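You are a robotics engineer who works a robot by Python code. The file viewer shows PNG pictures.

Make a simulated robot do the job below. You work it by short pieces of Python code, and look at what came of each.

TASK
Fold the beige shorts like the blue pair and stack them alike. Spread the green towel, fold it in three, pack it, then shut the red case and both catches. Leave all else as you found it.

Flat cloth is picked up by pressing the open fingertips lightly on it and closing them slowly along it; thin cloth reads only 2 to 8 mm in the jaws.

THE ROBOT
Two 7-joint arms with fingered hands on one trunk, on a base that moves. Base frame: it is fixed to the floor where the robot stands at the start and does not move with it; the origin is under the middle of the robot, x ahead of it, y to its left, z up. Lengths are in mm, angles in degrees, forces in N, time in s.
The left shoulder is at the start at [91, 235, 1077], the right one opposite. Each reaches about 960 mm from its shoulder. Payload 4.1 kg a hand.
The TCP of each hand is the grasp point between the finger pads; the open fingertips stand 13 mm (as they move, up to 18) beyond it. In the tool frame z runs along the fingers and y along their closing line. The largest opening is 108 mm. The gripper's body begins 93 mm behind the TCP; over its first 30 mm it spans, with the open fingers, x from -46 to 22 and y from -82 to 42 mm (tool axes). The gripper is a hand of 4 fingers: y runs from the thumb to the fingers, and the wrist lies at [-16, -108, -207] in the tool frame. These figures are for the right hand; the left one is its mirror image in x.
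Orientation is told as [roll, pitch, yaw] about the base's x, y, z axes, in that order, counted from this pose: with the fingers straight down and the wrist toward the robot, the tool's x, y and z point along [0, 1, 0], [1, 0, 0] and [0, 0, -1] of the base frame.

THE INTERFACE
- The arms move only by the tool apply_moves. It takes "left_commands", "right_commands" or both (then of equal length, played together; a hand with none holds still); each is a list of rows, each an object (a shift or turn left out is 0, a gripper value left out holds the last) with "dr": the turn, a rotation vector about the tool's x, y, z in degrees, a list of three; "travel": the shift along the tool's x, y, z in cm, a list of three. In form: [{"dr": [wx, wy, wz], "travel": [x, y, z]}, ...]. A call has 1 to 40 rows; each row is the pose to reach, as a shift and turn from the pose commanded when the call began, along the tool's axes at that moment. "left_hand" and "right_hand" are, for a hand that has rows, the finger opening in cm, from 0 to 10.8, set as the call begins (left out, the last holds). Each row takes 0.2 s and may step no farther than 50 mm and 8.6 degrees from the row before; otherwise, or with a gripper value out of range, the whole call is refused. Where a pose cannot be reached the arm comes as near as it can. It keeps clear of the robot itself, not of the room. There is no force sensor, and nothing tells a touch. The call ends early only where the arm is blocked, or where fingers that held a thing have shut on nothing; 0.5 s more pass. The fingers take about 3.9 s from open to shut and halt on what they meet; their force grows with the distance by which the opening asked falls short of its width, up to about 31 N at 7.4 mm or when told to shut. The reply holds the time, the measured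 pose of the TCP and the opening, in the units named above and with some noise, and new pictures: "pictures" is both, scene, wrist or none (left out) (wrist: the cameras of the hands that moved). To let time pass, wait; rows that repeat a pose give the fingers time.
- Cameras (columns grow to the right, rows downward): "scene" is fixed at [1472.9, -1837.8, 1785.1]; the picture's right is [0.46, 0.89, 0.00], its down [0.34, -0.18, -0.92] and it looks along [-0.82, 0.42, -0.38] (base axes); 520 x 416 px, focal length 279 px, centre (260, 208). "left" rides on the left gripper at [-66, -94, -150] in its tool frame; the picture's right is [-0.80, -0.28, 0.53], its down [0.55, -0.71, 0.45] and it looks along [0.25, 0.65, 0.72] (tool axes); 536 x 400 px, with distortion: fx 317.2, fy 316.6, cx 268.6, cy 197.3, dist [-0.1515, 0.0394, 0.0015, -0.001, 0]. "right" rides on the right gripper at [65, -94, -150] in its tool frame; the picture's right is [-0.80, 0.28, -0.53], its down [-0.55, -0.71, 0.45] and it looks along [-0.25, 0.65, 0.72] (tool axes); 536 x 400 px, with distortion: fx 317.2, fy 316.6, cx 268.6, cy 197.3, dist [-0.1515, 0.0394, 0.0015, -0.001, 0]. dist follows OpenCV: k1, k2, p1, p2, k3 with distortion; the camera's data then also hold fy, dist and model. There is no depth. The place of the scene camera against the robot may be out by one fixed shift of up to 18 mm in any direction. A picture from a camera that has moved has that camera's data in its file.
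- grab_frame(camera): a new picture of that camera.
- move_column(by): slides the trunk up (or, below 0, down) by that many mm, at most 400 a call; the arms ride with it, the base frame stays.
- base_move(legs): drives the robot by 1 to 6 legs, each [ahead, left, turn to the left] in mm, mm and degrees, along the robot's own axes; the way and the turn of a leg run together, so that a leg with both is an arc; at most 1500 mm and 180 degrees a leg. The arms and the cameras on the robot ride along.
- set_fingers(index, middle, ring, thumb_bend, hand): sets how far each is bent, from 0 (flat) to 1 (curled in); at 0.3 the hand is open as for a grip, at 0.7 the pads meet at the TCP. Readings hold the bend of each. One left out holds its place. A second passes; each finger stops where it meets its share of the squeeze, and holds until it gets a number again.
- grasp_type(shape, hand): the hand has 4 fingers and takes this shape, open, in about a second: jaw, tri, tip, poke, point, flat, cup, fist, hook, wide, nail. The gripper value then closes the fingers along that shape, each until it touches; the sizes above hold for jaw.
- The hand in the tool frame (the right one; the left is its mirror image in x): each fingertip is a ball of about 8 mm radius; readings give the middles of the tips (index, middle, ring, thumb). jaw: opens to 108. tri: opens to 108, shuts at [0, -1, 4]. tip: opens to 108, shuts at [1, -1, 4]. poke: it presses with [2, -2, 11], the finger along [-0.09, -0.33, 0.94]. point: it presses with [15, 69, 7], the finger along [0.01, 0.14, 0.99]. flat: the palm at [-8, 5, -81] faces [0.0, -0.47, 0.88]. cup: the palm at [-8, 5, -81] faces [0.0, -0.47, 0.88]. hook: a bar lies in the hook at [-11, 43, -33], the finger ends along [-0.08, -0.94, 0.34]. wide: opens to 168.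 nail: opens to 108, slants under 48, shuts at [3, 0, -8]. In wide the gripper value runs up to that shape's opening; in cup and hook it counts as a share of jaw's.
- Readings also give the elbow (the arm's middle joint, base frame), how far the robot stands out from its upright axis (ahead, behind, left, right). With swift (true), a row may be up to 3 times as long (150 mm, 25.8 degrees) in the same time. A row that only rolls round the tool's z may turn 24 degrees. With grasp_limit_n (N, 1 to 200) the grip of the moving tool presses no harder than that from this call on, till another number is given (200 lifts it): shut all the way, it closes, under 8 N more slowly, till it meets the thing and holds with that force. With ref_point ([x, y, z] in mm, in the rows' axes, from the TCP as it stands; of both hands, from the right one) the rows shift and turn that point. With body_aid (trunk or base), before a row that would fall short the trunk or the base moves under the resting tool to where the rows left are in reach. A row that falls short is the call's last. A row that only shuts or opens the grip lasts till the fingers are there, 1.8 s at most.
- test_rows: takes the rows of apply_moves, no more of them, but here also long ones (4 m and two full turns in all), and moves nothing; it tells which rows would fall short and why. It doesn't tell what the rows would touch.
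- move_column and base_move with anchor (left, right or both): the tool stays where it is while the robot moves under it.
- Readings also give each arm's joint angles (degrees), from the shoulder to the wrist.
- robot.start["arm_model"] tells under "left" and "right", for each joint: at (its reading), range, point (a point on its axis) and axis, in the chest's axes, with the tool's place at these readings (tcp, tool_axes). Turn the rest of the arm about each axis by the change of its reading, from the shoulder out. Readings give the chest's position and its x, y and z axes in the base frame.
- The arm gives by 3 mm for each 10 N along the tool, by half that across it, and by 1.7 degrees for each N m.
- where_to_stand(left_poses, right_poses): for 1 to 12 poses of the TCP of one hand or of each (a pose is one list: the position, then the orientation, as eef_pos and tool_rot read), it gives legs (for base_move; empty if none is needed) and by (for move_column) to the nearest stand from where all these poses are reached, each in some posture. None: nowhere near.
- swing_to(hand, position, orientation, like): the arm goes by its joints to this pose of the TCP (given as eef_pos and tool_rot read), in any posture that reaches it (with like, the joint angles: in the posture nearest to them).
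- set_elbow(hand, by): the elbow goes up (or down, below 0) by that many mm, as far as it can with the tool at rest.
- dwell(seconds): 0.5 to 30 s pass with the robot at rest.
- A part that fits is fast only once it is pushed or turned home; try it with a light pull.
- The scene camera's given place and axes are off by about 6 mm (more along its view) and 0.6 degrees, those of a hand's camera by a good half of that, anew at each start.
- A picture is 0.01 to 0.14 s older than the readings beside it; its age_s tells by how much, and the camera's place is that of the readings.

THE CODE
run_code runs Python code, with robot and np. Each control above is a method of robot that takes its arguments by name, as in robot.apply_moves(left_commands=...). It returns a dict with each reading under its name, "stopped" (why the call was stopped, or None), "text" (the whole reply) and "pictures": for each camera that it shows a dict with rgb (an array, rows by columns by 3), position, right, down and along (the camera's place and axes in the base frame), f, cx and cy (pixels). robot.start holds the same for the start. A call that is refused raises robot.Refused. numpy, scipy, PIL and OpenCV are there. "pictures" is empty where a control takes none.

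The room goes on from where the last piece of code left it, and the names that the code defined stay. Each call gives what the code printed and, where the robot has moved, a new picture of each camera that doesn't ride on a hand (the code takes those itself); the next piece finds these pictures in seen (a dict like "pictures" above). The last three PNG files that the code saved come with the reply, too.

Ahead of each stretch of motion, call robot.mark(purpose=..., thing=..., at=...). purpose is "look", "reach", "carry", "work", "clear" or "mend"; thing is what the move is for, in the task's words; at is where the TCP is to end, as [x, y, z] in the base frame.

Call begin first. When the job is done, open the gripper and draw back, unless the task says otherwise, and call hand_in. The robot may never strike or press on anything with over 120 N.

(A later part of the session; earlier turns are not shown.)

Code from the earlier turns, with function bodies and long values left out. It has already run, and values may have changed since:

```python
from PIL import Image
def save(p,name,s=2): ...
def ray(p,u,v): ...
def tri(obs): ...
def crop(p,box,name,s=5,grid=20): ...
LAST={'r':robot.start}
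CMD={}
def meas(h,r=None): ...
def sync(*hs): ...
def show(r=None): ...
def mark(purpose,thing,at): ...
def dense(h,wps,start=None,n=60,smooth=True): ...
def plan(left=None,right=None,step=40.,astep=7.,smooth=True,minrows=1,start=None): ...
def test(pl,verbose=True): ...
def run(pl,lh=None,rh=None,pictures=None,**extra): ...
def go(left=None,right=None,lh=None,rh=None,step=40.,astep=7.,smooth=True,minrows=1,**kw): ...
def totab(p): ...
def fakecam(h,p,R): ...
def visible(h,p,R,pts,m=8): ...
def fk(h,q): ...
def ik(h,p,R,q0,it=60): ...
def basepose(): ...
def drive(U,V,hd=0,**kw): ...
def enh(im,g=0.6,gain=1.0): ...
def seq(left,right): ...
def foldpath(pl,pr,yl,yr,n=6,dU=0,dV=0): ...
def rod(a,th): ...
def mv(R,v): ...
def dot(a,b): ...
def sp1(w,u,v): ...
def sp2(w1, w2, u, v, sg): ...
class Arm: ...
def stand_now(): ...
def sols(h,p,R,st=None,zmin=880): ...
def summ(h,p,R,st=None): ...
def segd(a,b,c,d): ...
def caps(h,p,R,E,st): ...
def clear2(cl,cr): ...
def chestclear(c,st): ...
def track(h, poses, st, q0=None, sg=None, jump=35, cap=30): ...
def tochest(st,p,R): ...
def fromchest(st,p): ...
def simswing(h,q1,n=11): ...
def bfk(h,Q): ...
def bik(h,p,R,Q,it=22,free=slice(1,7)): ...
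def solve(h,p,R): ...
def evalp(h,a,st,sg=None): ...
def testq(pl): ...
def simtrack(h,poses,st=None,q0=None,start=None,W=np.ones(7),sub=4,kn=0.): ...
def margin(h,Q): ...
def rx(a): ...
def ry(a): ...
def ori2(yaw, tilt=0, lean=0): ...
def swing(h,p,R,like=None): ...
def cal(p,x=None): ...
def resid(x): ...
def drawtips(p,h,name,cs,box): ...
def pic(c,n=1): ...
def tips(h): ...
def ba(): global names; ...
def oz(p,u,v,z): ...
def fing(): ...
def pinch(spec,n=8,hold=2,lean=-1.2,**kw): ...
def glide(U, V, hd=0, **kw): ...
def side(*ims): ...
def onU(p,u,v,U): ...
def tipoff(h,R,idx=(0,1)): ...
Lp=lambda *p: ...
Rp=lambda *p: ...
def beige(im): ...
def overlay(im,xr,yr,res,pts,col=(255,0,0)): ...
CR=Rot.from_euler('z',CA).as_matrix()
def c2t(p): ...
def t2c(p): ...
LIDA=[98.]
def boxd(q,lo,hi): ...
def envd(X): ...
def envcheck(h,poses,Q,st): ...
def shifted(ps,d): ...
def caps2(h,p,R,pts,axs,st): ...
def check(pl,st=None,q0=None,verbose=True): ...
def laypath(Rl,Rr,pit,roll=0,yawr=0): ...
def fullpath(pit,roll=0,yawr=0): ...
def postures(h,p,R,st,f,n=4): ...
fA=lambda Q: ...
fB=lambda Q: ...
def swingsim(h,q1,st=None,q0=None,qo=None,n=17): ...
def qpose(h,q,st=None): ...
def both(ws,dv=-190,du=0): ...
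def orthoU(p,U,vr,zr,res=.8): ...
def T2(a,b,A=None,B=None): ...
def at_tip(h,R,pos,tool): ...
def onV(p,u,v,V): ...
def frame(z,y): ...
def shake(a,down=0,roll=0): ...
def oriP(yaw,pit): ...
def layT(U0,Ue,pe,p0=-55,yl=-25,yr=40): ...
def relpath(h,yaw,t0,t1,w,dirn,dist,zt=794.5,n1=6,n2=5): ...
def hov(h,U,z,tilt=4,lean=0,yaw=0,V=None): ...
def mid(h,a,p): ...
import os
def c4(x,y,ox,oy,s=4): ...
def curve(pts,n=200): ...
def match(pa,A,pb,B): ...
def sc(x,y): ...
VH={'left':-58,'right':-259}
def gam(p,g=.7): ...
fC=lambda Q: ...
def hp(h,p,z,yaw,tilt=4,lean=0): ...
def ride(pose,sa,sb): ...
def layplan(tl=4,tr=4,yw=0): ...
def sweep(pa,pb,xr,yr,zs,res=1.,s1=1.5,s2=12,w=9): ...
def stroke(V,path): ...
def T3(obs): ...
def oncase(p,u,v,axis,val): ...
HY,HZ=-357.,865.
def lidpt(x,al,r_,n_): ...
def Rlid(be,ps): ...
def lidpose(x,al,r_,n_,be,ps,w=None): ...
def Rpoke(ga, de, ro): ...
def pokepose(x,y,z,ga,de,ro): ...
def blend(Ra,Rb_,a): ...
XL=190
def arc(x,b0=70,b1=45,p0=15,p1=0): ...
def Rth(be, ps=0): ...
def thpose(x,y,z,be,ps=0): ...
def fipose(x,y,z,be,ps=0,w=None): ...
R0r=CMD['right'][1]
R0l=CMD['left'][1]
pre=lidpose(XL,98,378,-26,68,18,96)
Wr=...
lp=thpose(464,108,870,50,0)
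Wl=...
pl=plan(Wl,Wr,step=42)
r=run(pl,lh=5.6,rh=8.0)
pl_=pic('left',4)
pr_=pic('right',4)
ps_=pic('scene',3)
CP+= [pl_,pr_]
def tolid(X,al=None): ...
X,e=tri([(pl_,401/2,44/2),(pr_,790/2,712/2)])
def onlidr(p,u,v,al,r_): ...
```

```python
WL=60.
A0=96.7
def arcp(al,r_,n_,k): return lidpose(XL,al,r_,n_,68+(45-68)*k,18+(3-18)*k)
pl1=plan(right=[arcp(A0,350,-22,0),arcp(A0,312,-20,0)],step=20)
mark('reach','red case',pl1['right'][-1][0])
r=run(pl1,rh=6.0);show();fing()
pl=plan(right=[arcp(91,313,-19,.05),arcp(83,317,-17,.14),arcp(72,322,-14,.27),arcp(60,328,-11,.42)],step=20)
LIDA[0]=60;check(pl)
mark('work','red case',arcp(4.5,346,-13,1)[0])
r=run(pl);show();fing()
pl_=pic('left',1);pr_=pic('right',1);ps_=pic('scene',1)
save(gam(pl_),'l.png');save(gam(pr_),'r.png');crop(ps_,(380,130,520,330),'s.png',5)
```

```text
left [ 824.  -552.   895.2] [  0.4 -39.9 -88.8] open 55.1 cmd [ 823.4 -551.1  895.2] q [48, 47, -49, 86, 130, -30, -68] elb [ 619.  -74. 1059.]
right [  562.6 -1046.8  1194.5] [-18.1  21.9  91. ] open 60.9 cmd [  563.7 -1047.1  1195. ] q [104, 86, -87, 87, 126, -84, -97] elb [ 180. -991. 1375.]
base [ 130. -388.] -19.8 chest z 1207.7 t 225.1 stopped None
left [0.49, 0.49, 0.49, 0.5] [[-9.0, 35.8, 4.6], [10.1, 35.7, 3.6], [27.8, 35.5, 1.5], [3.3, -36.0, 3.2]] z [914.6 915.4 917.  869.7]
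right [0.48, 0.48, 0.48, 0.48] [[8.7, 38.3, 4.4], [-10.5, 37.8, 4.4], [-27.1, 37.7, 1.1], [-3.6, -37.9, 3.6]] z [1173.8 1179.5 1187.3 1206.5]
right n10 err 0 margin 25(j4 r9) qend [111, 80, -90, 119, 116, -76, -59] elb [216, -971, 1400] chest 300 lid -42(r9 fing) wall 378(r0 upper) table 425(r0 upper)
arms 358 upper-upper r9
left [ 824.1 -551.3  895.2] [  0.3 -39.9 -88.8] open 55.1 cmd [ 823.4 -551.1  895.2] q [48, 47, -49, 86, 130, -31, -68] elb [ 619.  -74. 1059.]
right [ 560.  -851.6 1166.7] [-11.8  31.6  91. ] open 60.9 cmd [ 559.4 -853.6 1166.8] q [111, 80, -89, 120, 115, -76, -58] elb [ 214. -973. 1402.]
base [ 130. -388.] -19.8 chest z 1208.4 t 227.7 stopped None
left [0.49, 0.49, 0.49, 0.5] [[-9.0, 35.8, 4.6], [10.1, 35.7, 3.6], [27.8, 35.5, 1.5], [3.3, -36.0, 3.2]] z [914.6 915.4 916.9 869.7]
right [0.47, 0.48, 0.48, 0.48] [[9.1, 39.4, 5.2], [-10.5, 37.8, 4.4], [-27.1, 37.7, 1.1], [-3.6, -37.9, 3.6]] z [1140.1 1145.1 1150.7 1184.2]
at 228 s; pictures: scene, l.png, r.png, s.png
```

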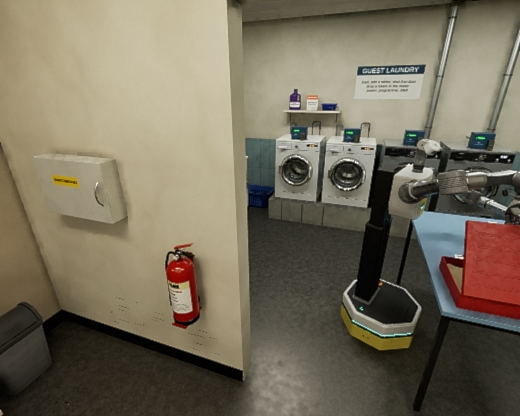

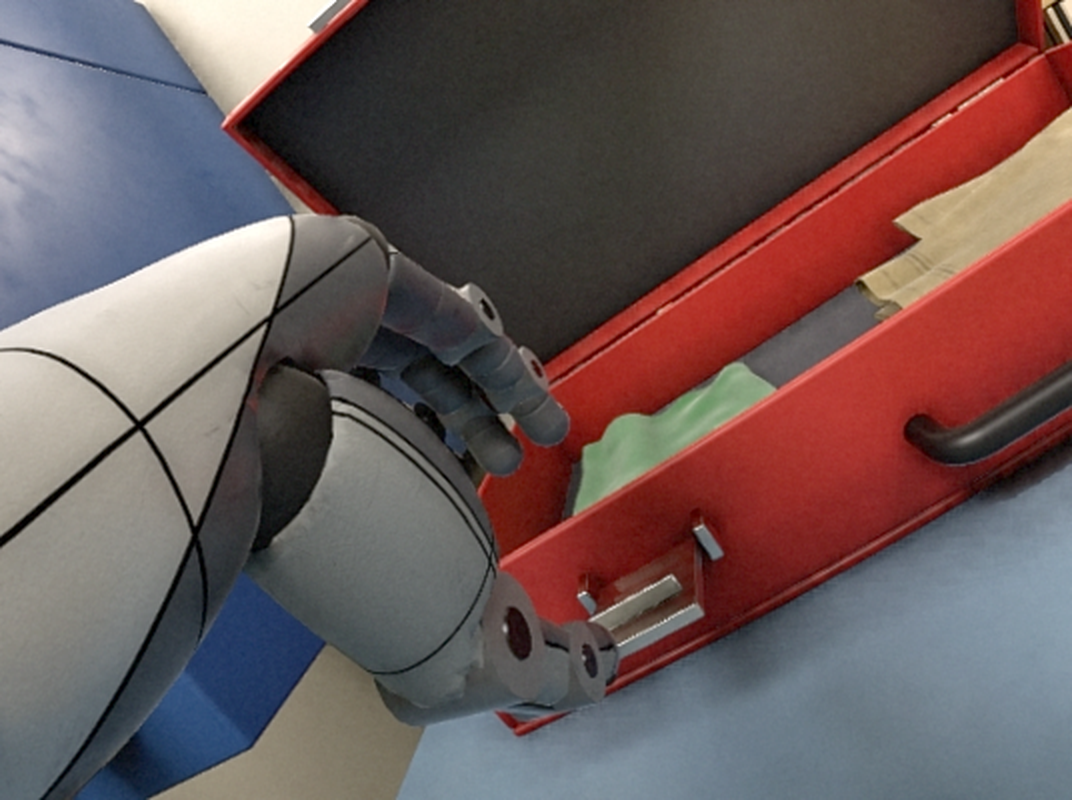

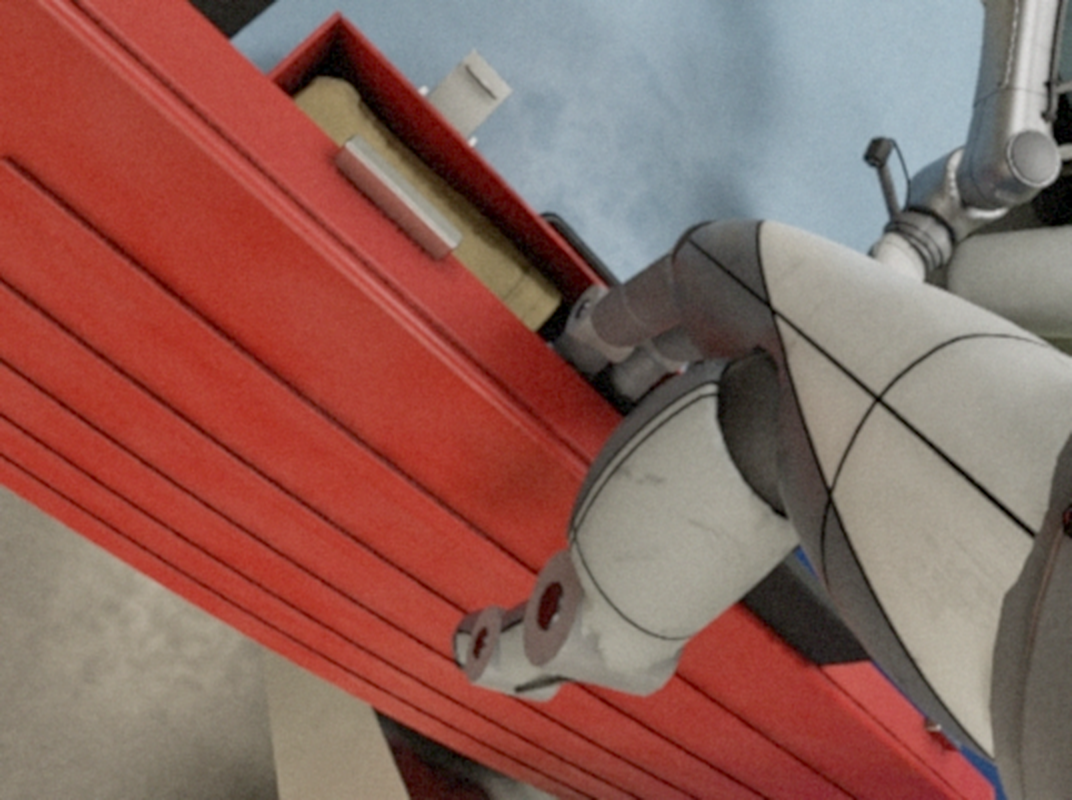

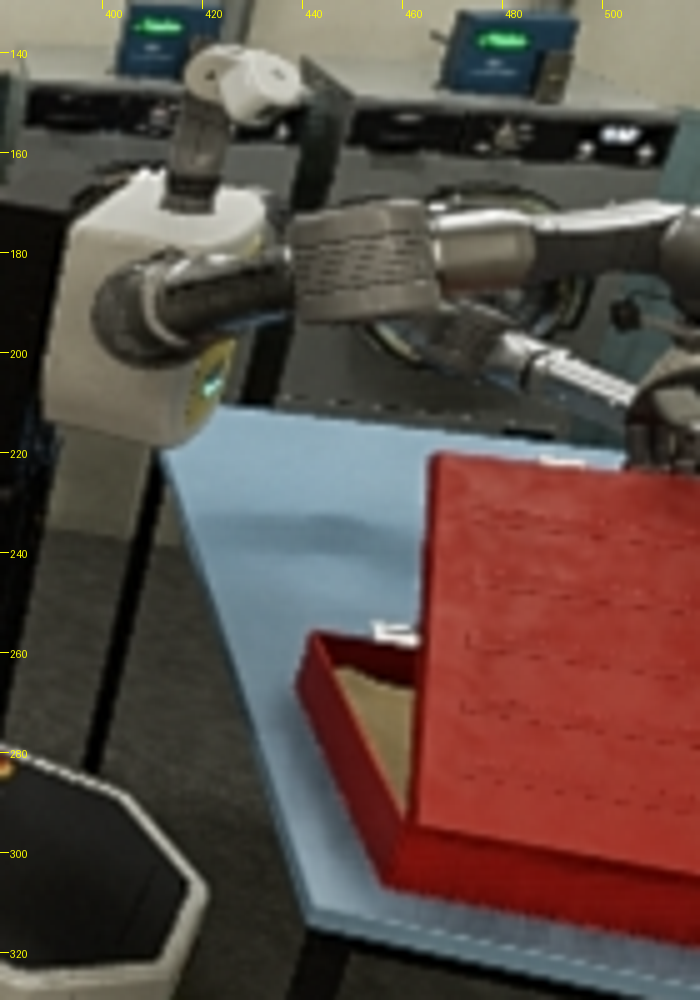

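```python
pl=plan(right=[arcp(45,334,-10,.6),arcp(25,340,-11,.82),arcp(11,344,-13,.95)],step=28)
pl['right']+=[arcp(7.5,345,-13,.98),arcp(5,346,-13,1),arcp(4.2,347,-13,1)]
LIDA[0]=5;check(pl);print(testq(pl)[:100])
mark('work','red case',pl['right'][-1][0])
r=run(pl);show();fing()
print([t2c(t).round(1).tolist() for t in tips('right')])
pl_=pic('left',2);pr_=pic('right',2);ps_=pic('scene',1)
save(gam(pl_),'l.png');save(gam(pr_),'r.png');crop(ps_,(380,130,520,330),'s.png',5)
```

```text
right n14 err 0 margin 12(j4 r7) qend [96, 43, -106, 128, 78, -67, -8] elb [430, -875, 1298] chest 226 lid -35(r13 fing) wall 92(r13 palm) table 171(r13 palm)
arms 205 fing-fing r13
every row is in reach
left [ 824.5 -550.6  895.1] [  0.3 -40.  -88.8] open 55.1 cmd [ 823.4 -551.1  895.2] q [48, 47, -49, 86, 130, -30, -68] elb [ 619.  -74. 1059.]
right [ 557.2 -671.7  906. ] [-2.8 45.  91.2] open 60.0 cmd [ 555.6 -673.9  907.1] q [96, 42, -106, 128, 78, -67, -8] elb [ 430. -872. 1301.]
base [ 130. -388.] -19.8 chest z 1208.6 t 230.8 stopped None
left [0.49, 0.49, 0.49, 0.5] [[-9.0, 35.8, 4.6], [10.1, 35.7, 3.6], [27.8, 35.5, 1.5], [3.3, -36.0, 3.2]] z [914.6 915.3 916.9 869.5]
right [0.48, 0.48, 0.48, 0.48] [[9.0, 36.7, 5.4], [-10.5, 37.8, 4.4], [-28.4, 37.7, -0.7], [-3.6, -37.9, 3.6]] z [875.9 876.5 880.8 930.4]
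[[182.9, -10.0, 875.9], [202.3, -7.9, 876.5], [219.9, -3.8, 880.8], [195.2, -61.1, 930.4]]
at 231 s; pictures: scene, l.png, r.png, s.png
```

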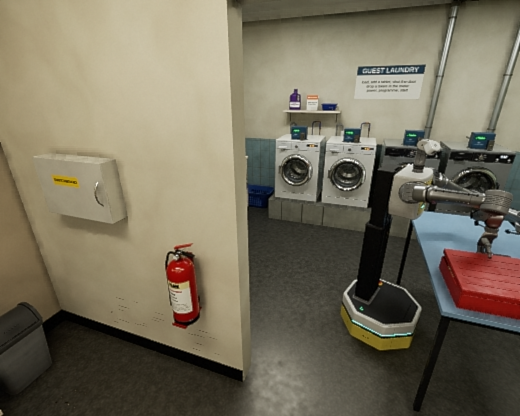

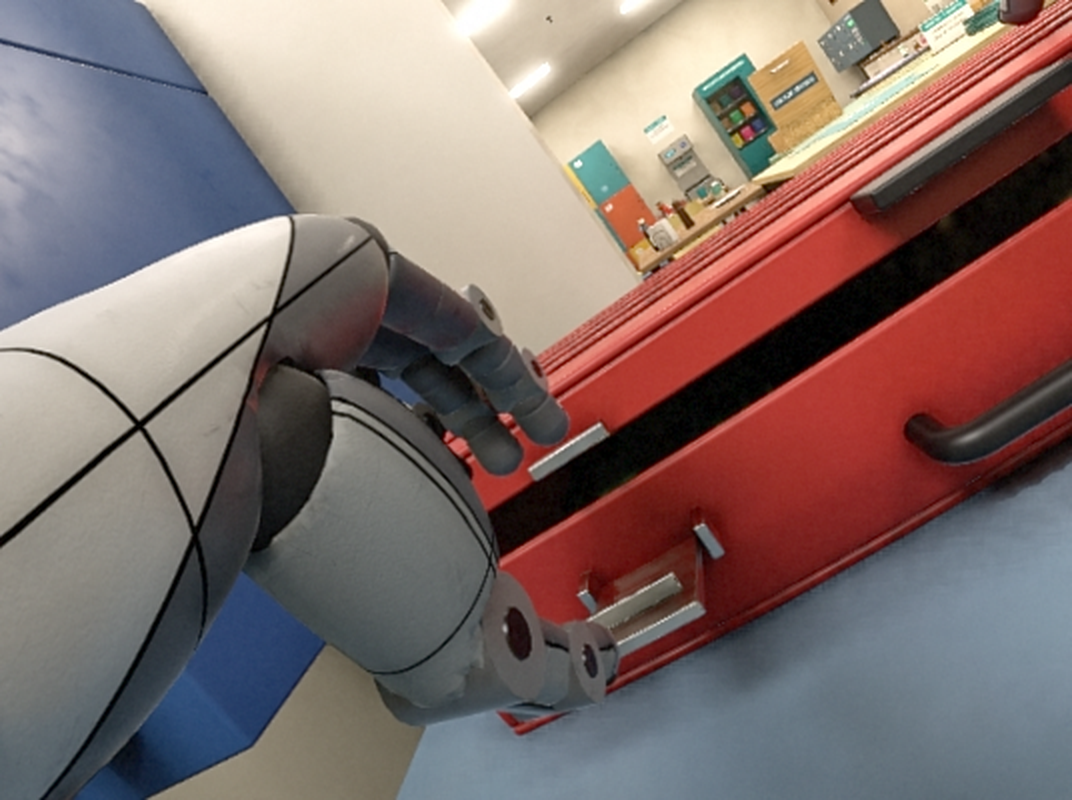

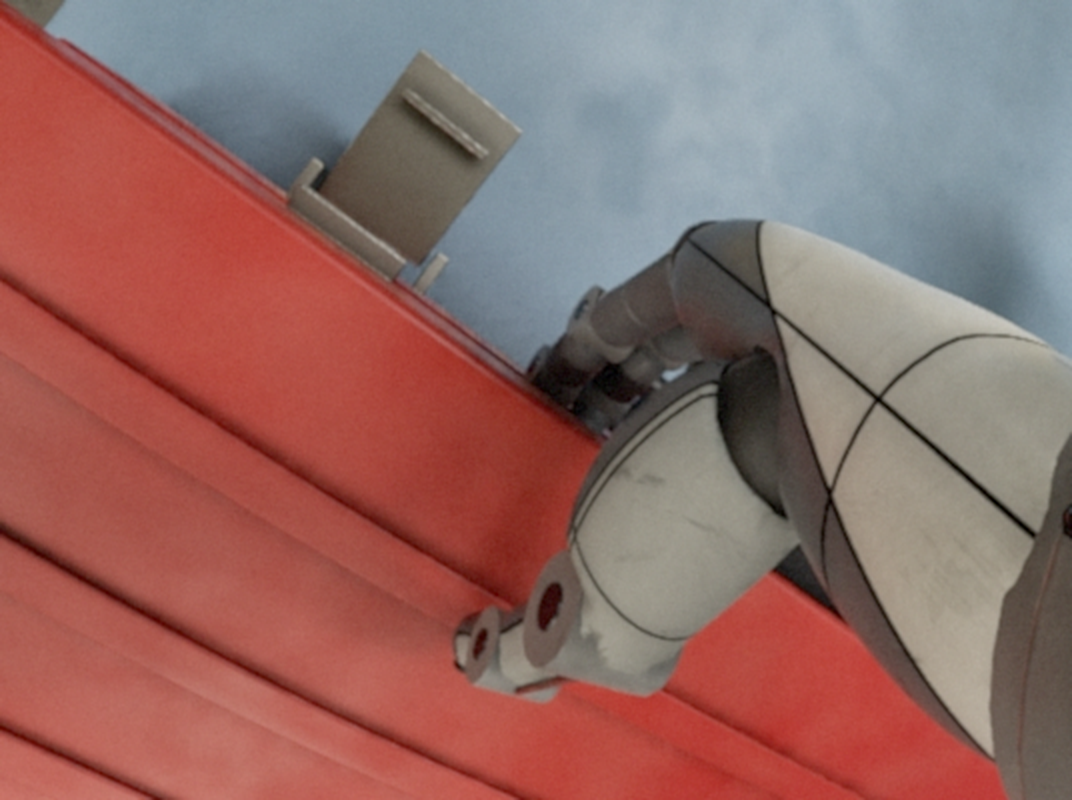

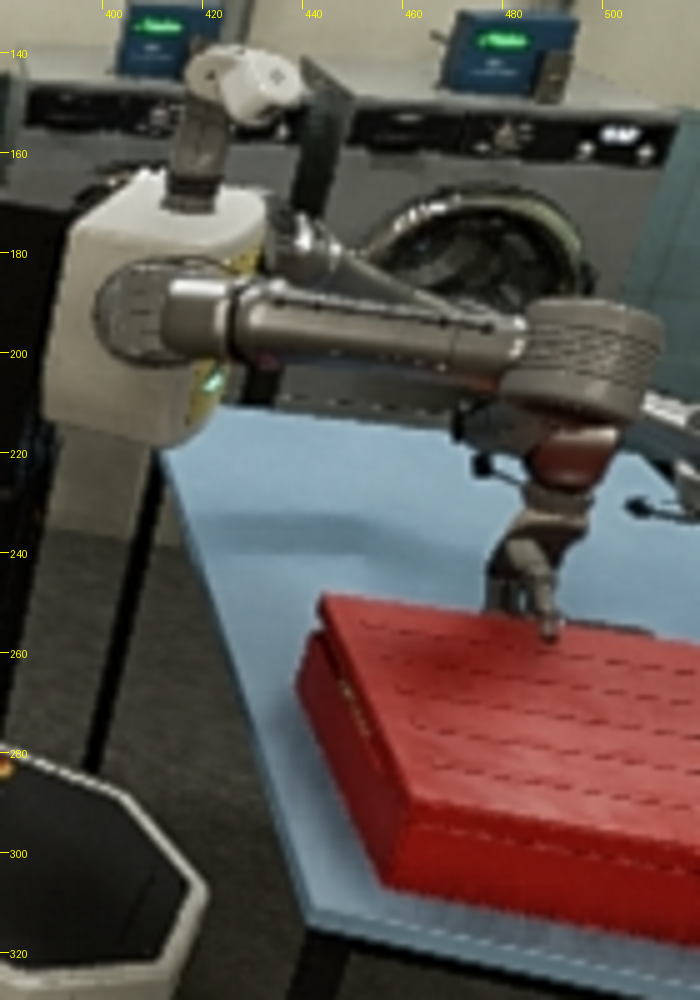

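```python
print('lip',oncase(pl_,852/2,200/2,1,2),oncase(pl_,872/2,205/2,1,18),oncase(pl_,872/2,205/2,1,24))
print('near catch',[oncase(pr_,u/2,v/2,2,843.5).tolist() for u,v in[(422,51),(522,132)]])
CP+=[pl_,pr_]
pl={'right':[fipose(XL-dx,y,z,45,3) for dx,y,z in((0,-5,875.5),(1,0,874),(2,5,873),(3,10,872.5),(4,16,872.5),(4,26,876))]}
mark('work','red case',pl['right'][-1][0])
r=run(pl);show()
Wr=[fipose(XL,34,900,50,3),fipose(XL+55,5,935,68,2),fipose(325,-40,922,86,0),fipose(330,-45,903,89,0)]
Wl=[thpose(464,106,850,46),thpose(464,96,831,43),thpose(464,78,825,42),thpose(464,64,826,42)]
LIDA[0]=0
pl=plan(Wl,Wr,step=30);check(pl);print(testq(pl)[:100])
mark('reach','both catches',pl['left'][-1][0])
r=run(pl);show();fing()
print([t2c(t).round(1).tolist() for h in VH for t in tips(h)])
pl_=pic('left',3);pr_=pic('right',3);ps_=pic('scene',1)
save(gam(pl_),'l.png');save(gam(pr_),'r.png');crop(ps_,(380,130,520,330),'s.png',5)
```

```text
lip [323.2   2.  909.4] [323.3  18.  906.7] [325.3  24.  907.9]
near catch [[82.5, 68.6, 843.5], [126.9, 68.9, 843.5]]
left [ 824.4 -550.5  895. ] [  0.3 -40.  -88.8] open 55.1 cmd [ 823.4 -551.1  895.2] q [48, 47, -49, 86, 130, -30, -68] elb [ 619.  -74. 1059.]
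right [ 552.1 -637.4  905.2] [-2.9 44.8 91.2] open 60.4 cmd [ 550.7 -638.   905.7] q [96, 38, -104, 128, 78, -68, -3] elb [ 447. -850. 1295.]
base [ 130. -388.] -19.8 chest z 1208.6 t 233.2 stopped None
left n8 err 0 margin 31(j5 r4) qend [42, 34, -39, 73, 133, -38, -82] elb [599, -130, 992] chest 294 lid 10(r7 fing) wall 98(r7 palm) table 74(r6 cam)
right n8 err 0 margin 16(j4 r0) qend [79, 47, -80, 83, 125, -64, -71] elb [400, -917, 1212] chest 221 lid 5(r7 fing) wall 128(r0 palm) table 190(r7 palm)
arms 122 fing-fing r7
every row is in reach
left [ 824.2 -591.1  855.2] [  0.  -48.3 -88.8] open 54.9 cmd [ 824.3 -591.3  854.6] q [42, 34, -39, 73, 133, -38, -83] elb [ 596. -128.  994.]
right [ 697.9 -719.6  909.4] [-0.1  0.7 91.4] open 60.0 cmd [ 696.9 -719.3  907.7] q [78, 47, -79, 83, 124, -64, -70] elb [ 395. -919. 1212.]
base [ 130. -388.] -19.8 chest z 1208.0 t 235.4 stopped None
left [0.49, 0.5, 0.49, 0.5] [[-9.0, 35.8, 4.6], [9.7, 34.8, 4.2], [27.8, 35.5, 1.5], [3.3, -36.0, 3.2]] z [878.9 878.4 880.7 826.2]
right [0.48, 0.48, 0.48, 0.48] [[9.6, 38.4, 4.4], [-9.9, 37.5, 4.1], [-28.4, 37.7, -0.7], [-3.6, -37.9, 3.6]] z [904.5 904.9 909.7 906.3]
[[451.3, 15.0, 878.9], [470.0, 15.9, 878.4], [488.1, 17.3, 880.7], [463.7, 63.7, 826.2], [321.4, -44.9, 904.5], [340.9, -45.8, 904.9], [359.4, -45.5, 909.7], [334.6, -121.2, 906.3]]
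at 235 s; pictures: scene, l.png, r.png, s.png
```

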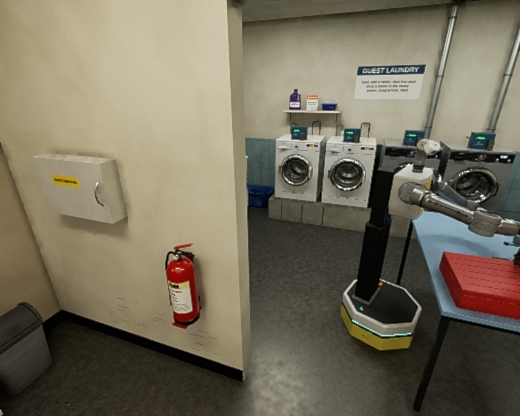

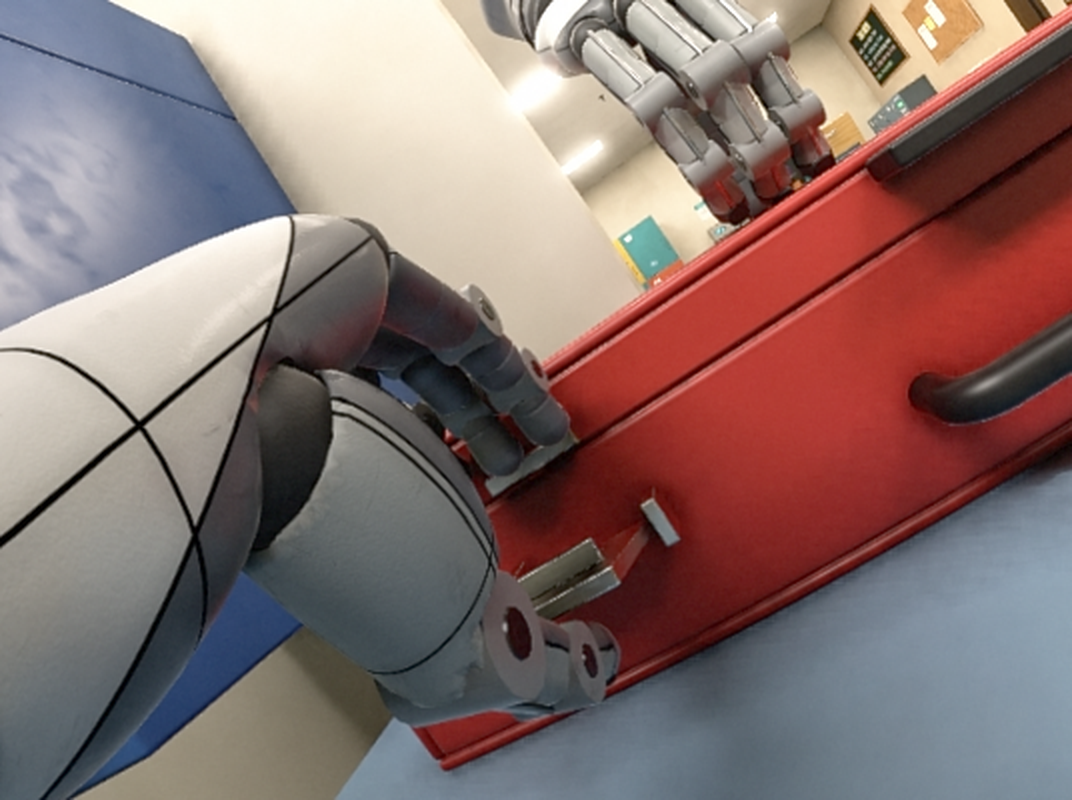

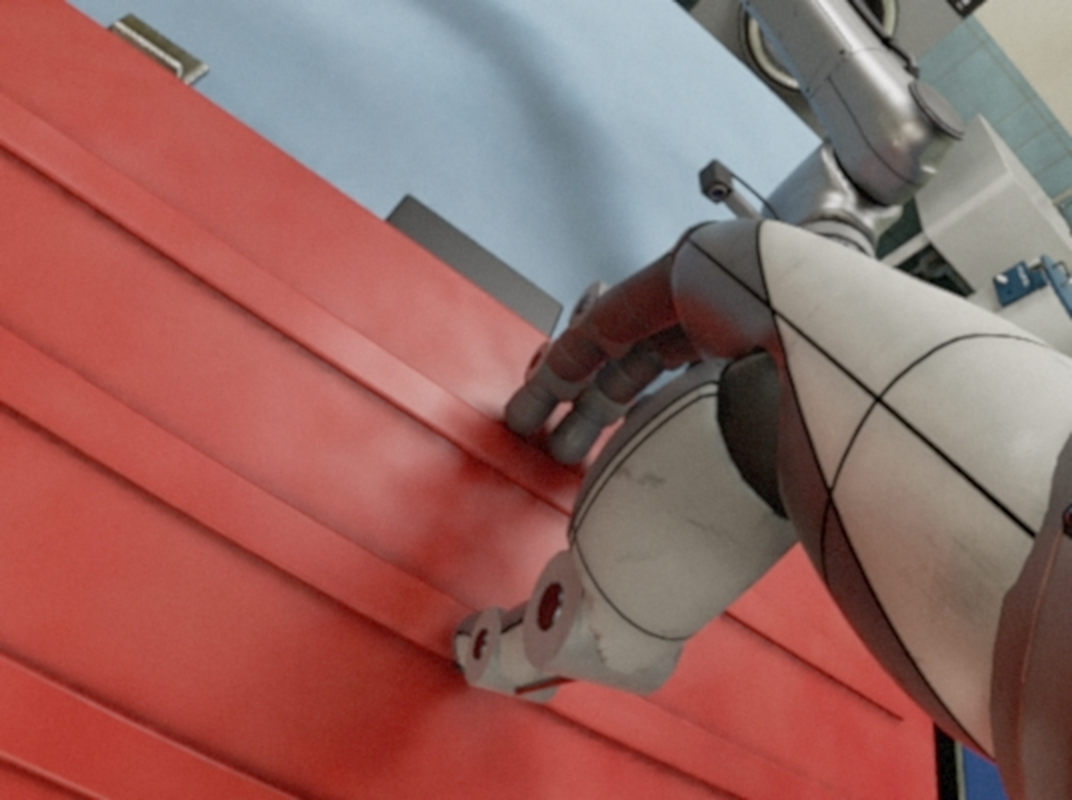

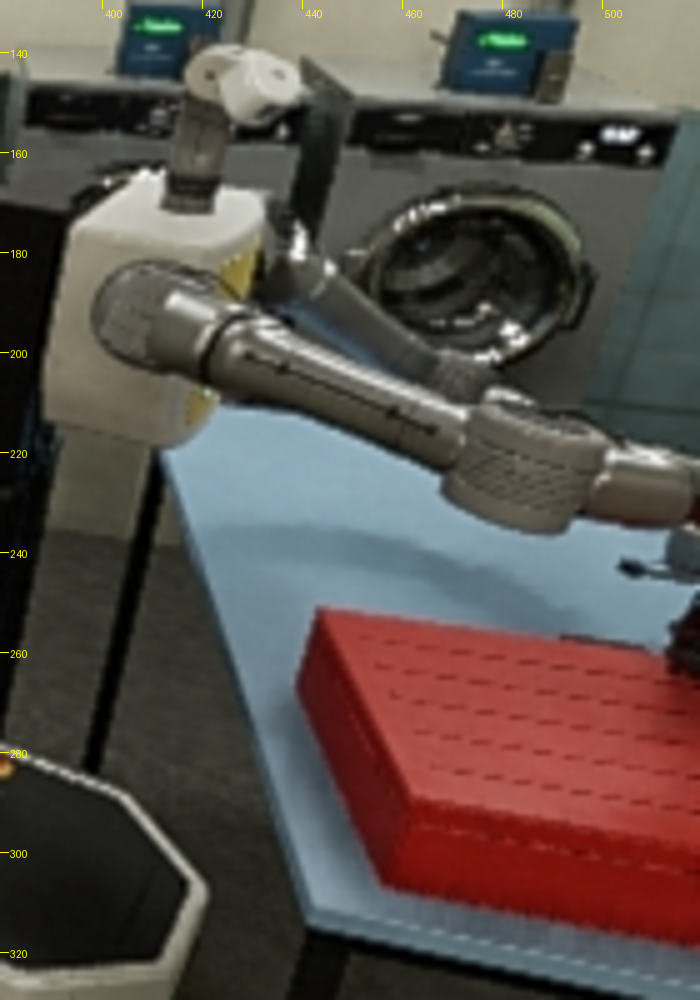

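```python
CP+=[pl_,pr_]
Lp=[thpose(464,63.5,831,39.5),thpose(464,62,839,36.5),thpose(464,58,851,34),thpose(464,50,863,33),thpose(464,41,872,32),thpose(464,33,877,32),thpose(464,27,879,32),thpose(464,22,880,32)]
Rp=[fipose(330,-45,z,89,0) for z in (898,894,891,890,890,890,890,890)]
pl={'left':Lp,'right':Rp};check(pl)
mark('work','both catches',Lp[-1][0])
r=run(pl);show();fing()
print([t2c(t).round(1).tolist() for h in VH for t in tips(h)])
pl_=pic('left',3);pr_=pic('right',3)
save(gam(pl_),'l.png');crop(gam(pl_,.8),(250,230,390,360),'c.png',7,10);save(gam(pr_),'r.png')
```

```text
left n8 err 0 margin 27(j5 r4) qend [43, 29, -32, 72, 137, -40, -87] elb [596, -156, 982] chest 278 lid -1(r7 fing) wall 94(r7 palm) table 73(r1 cam)
right n8 err 0 margin 40(j5 r0) qend [77, 46, -80, 82, 124, -64, -71] elb [400, -916, 1202] chest 342 lid -8(r3 fing) wall 123(r3 palm) table 177(r3 palm)
arms 88 fing-fing r7
left [ 824.3 -625.2  913.8] [  0.1 -57.9 -88.6] open 57.6 cmd [ 825.2 -628.   912. ] q [43, 30, -32, 72, 137, -40, -87] elb [ 595. -153.  985.]
right [ 697.9 -718.9  909.3] [-0.1 -0.1 91.5] open 59.7 cmd [ 696.9 -719.3  894.7] q [78, 46, -78, 82, 125, -65, -72] elb [ 397. -917. 1207.]
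base [ 130. -388.] -19.8 chest z 1207.4 t 237.5 stopped None
left [0.49, 0.49, 0.49, 0.48] [[-9.0, 35.8, 4.6], [9.8, 36.2, 4.4], [27.8, 35.5, 1.5], [4.5, -38.5, 3.3]] z [941.7 942.1 943.1 879.4]
right [0.48, 0.48, 0.48, 0.46] [[8.6, 37.1, 5.1], [-9.9, 37.5, 4.1], [-28.4, 37.7, -0.7], [-3.6, -37.9, 3.6]] z [904.2 905.3 910.1 905.6]
[[450.6, -14.9, 941.7], [469.4, -14.9, 942.1], [487.4, -12.0, 943.1], [464.1, 25.8, 879.4], [322.3, -45.4, 904.2], [340.8, -45.0, 905.3], [359.3, -44.8, 910.1], [334.7, -120.4, 905.6]]
at 237 s; pictures: scene, l.png, c.png, r.png
```

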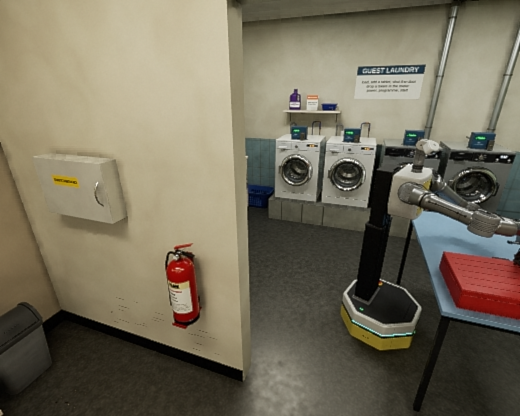

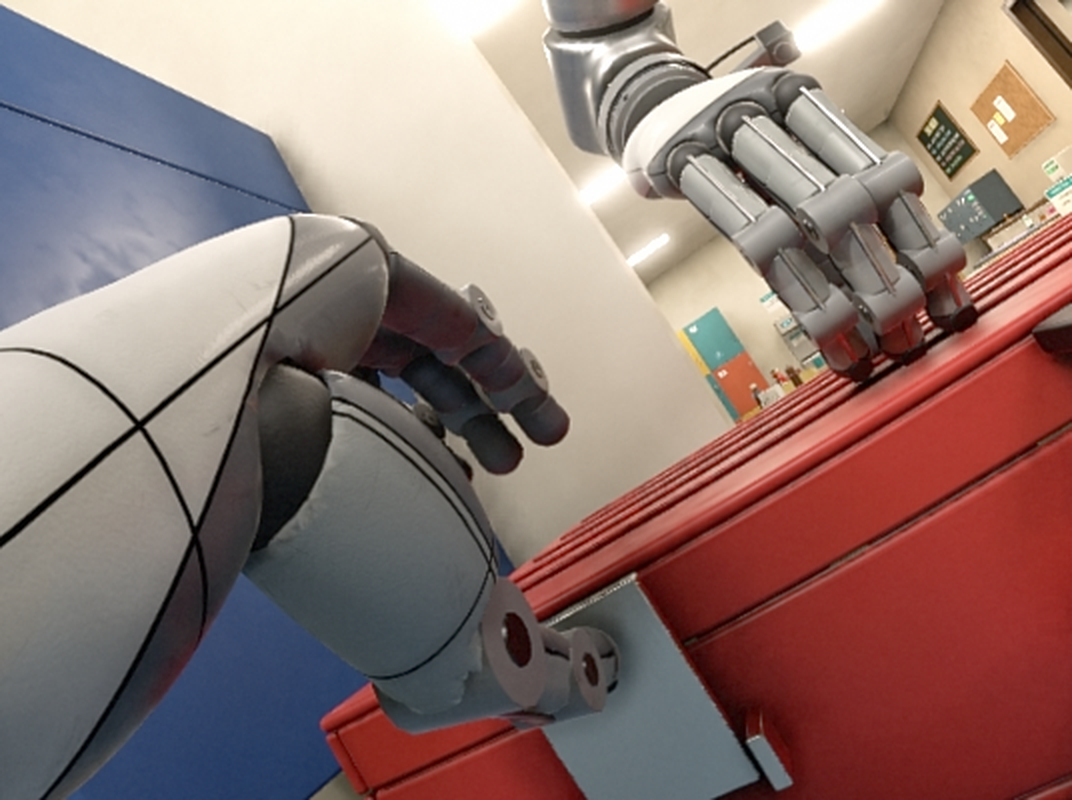

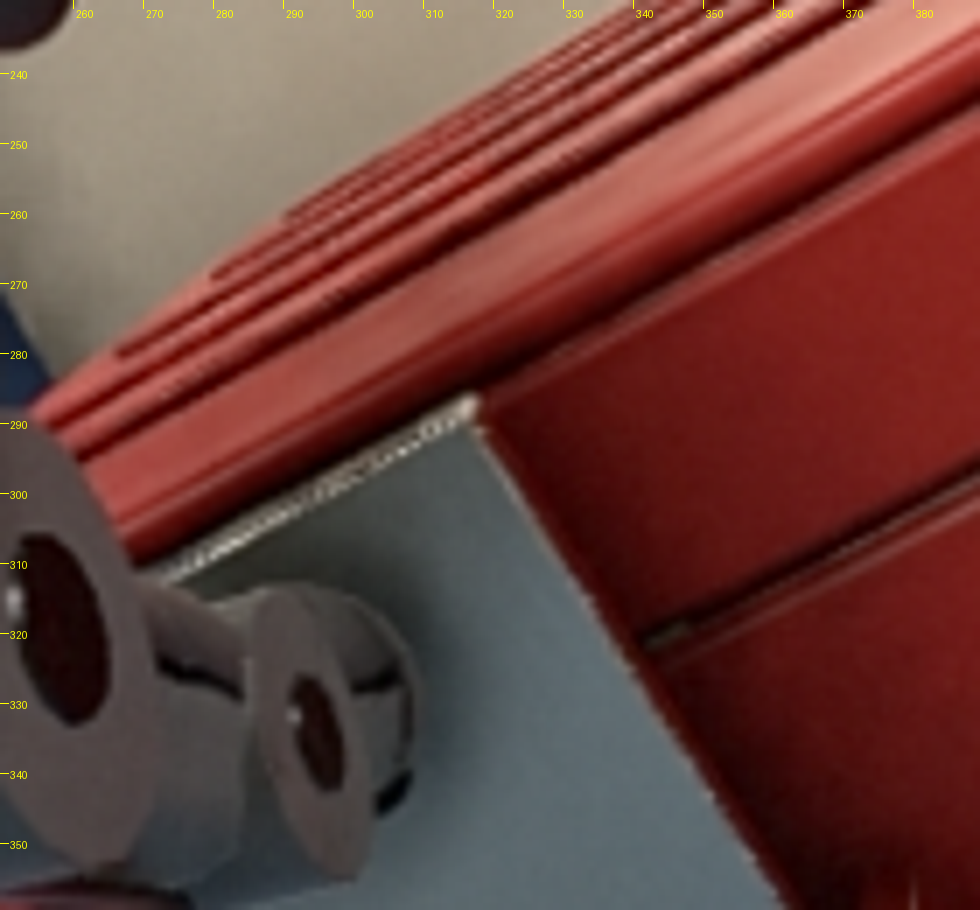

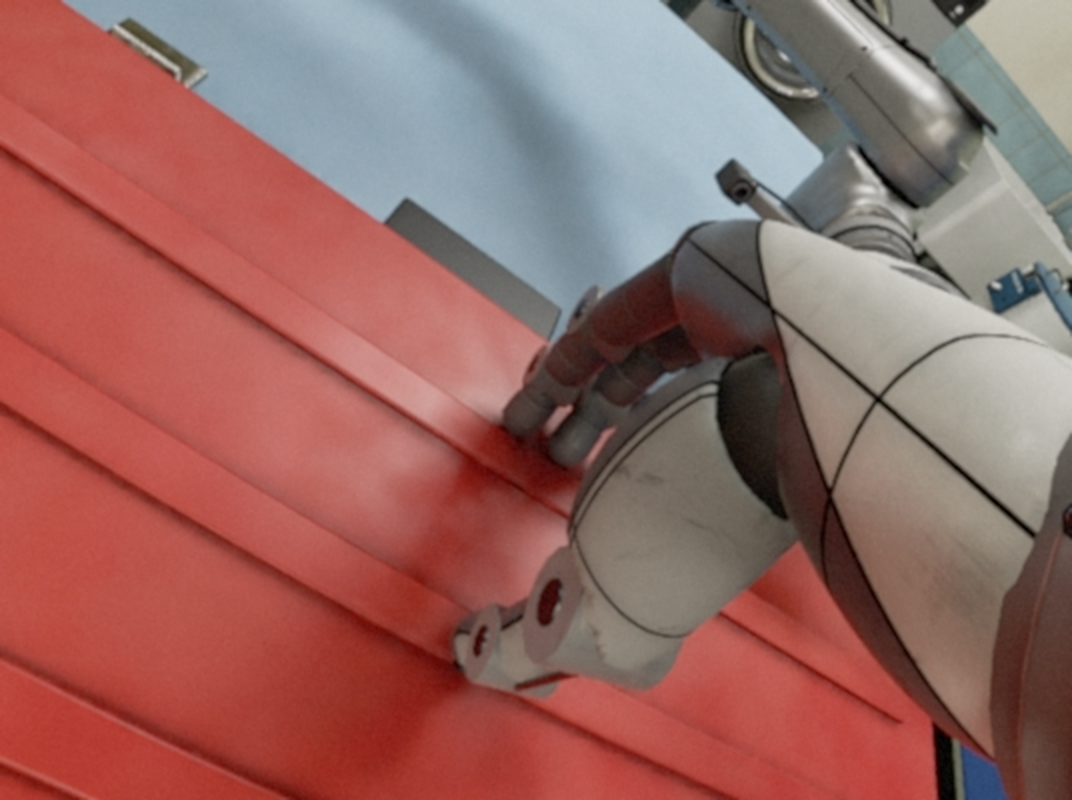

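```python
def plate(p,pts,x):
    return [oncase(p,u,v,0,x).tolist() for u,v in pts]
print(plate(pl_,[(316.5,288.5),(317,286),(340,324),(361,358),(378,388)],442))
print('lug',plate(pl_,[(378,369),(392,394)],436))
print('seam',oncase(pl_,345,321,1,2),oncase(pl_,385,297,1,2),'rim top',oncase(pl_,322,286,1,2))
crop(gam(pl_,.8),(290,270,420,400),'c.png',8,10)
```

```text
[[442.0, 20.5, 891.0], [442.0, 17.3, 891.5], [442.0, 17.8, 868.9], [442.0, 17.5, 848.2], [442.0, 19.7, 831.2]]
lug [[436.0, 23.0, 841.8], [436.0, 25.1, 828.4]]
seam [443.1   2.  864.4] [417.    2.  865.8] rim top [443.8   2.  887.7]
at 237 s; pictures: c.png
```

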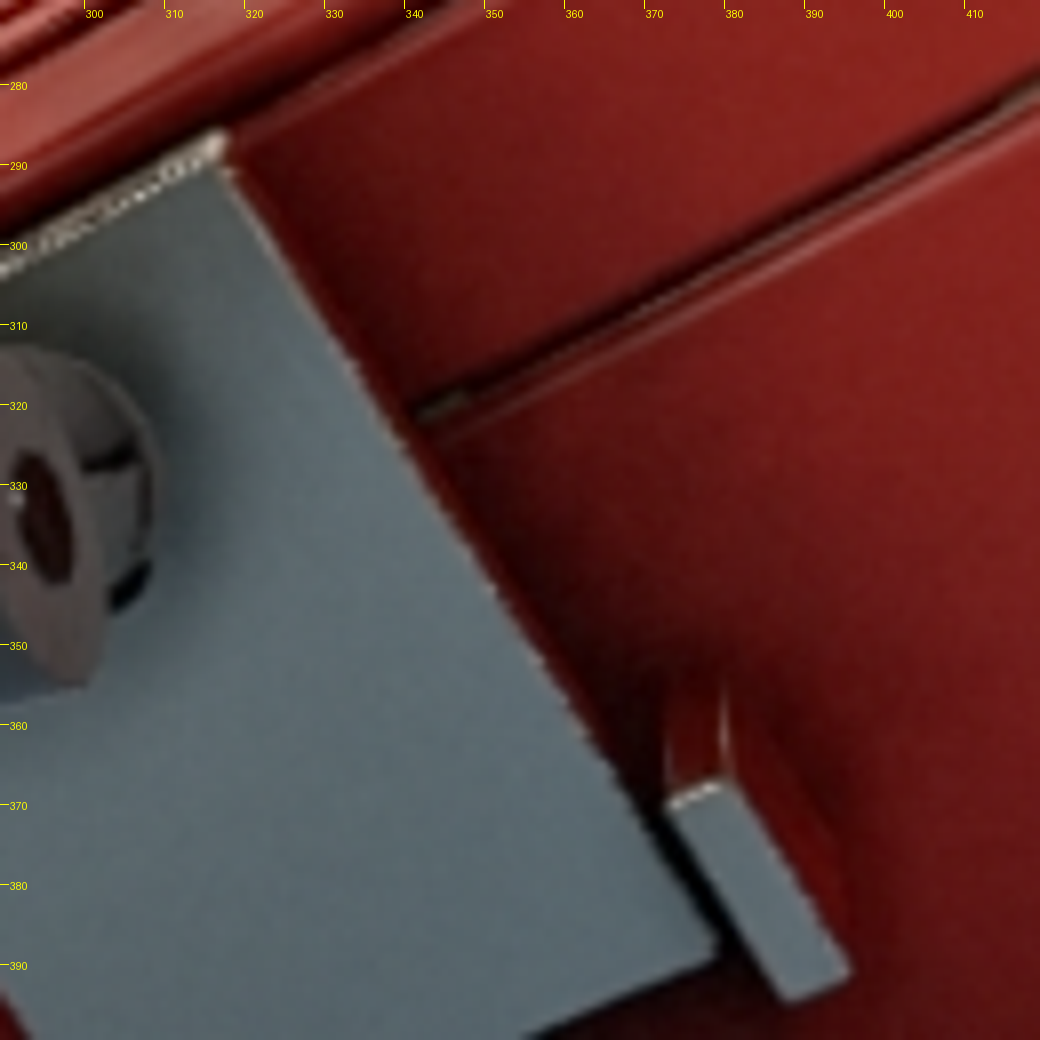

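```python
Lp=[thpose(464,19,881,30),thpose(464,16.5,881.5,28),thpose(464,14.5,882,27)]
Rp=[fipose(330,-45,z,89,0) for z in (892,893,893)]
mark('work','both catches',Lp[-1][0])
r=run({'left':Lp,'right':Rp});show();fing()
print([t2c(t).round(1).tolist() for h in VH for t in tips(h)])
pl_=pic('left',3);crop(gam(pl_,.8),(290,270,420,400),'a.png',6,10);PA=pl_
Lp=[thpose(464,25,881,28),thpose(464,38,884,30),thpose(464,46,898,36)]
Rp=[fipose(330,-45,z,89,0) for z in (895,898,900)]
mark('clear','both catches',Lp[-1][0])
r=run({'left':Lp,'right':Rp});show();fing()
pl_=pic('left',3);pr_=pic('right',3);PB=pl_
save(gam(pl_),'l.png');crop(gam(pl_,.8),(290,270,420,400),'b.png',6,10)
Image.fromarray(np.hstack([np.array(Image.open('a.png')),np.array(Image.open('b.png'))])).save('c.png');os.remove('a.png');os.remove('b.png')
```

```text
left [ 825.7 -626.7  915.6] [ -0.3 -62.  -88. ] open 59.0 cmd [ 825.3 -632.7  915.3] q [41, 27, -28, 70, 139, -43, -91] elb [ 585. -163.  972.]
right [ 698.9 -718.6  909. ] [-0.2 -0.5 91.5] open 59.8 cmd [ 696.9 -719.3  897.7] q [78, 46, -78, 82, 125, -65, -72] elb [ 396. -918. 1206.]
base [ 130. -388.] -19.8 chest z 1207.1 t 238.6 stopped None
left [0.49, 0.49, 0.49, 0.47] [[-9.0, 35.8, 4.6], [9.8, 36.2, 4.4], [27.8, 35.5, 1.5], [4.1, -38.8, 1.6]] z [945.1 945.5 946.2 880.6]
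right [0.48, 0.48, 0.48, 0.48] [[8.3, 37.6, 3.7], [-8.7, 38.1, 4.2], [-28.4, 37.7, -0.7], [-4.3, -37.3, 2.1]] z [905.6 905.2 910.1 906.6]
[[452.2, -14.4, 945.1], [471.0, -14.3, 945.5], [489.0, -11.3, 946.2], [464.9, 23.4, 880.6], [323.6, -44.6, 905.6], [340.6, -44.1, 905.2], [360.3, -44.5, 910.1], [336.3, -119.5, 906.6]]
left [ 824.7 -606.7  928.9] [  0.1 -54.3 -88.5] open 55.9 cmd [ 824.7 -606.2  928.7] q [44, 36, -37, 79, 137, -35, -80] elb [ 605. -121. 1009.]
right [ 698.8 -719.2  909.3] [-0.1  0.2 91.2] open 59.8 cmd [ 696.9 -719.3  904.7] q [79, 47, -79, 83, 125, -64, -71] elb [ 396. -919. 1213.]
base [ 130. -388.] -19.9 chest z 1208.1 t 240.4 stopped None
left [0.49, 0.49, 0.49, 0.48] [[-9.0, 35.8, 4.6], [9.8, 36.2, 4.4], [27.8, 35.5, 1.5], [2.6, -36.6, 3.4]] z [955.3 955.7 956.9 897.2]
right [0.47, 0.49, 0.48, 0.48] [[8.2, 38.8, 4.2], [-8.8, 36.7, 3.9], [-28.4, 37.7, -0.7], [-4.2, -37.9, 3.3]] z [905.  905.3 909.9 906.1]
at 240 s; pictures: scene, l.png, c.png
```

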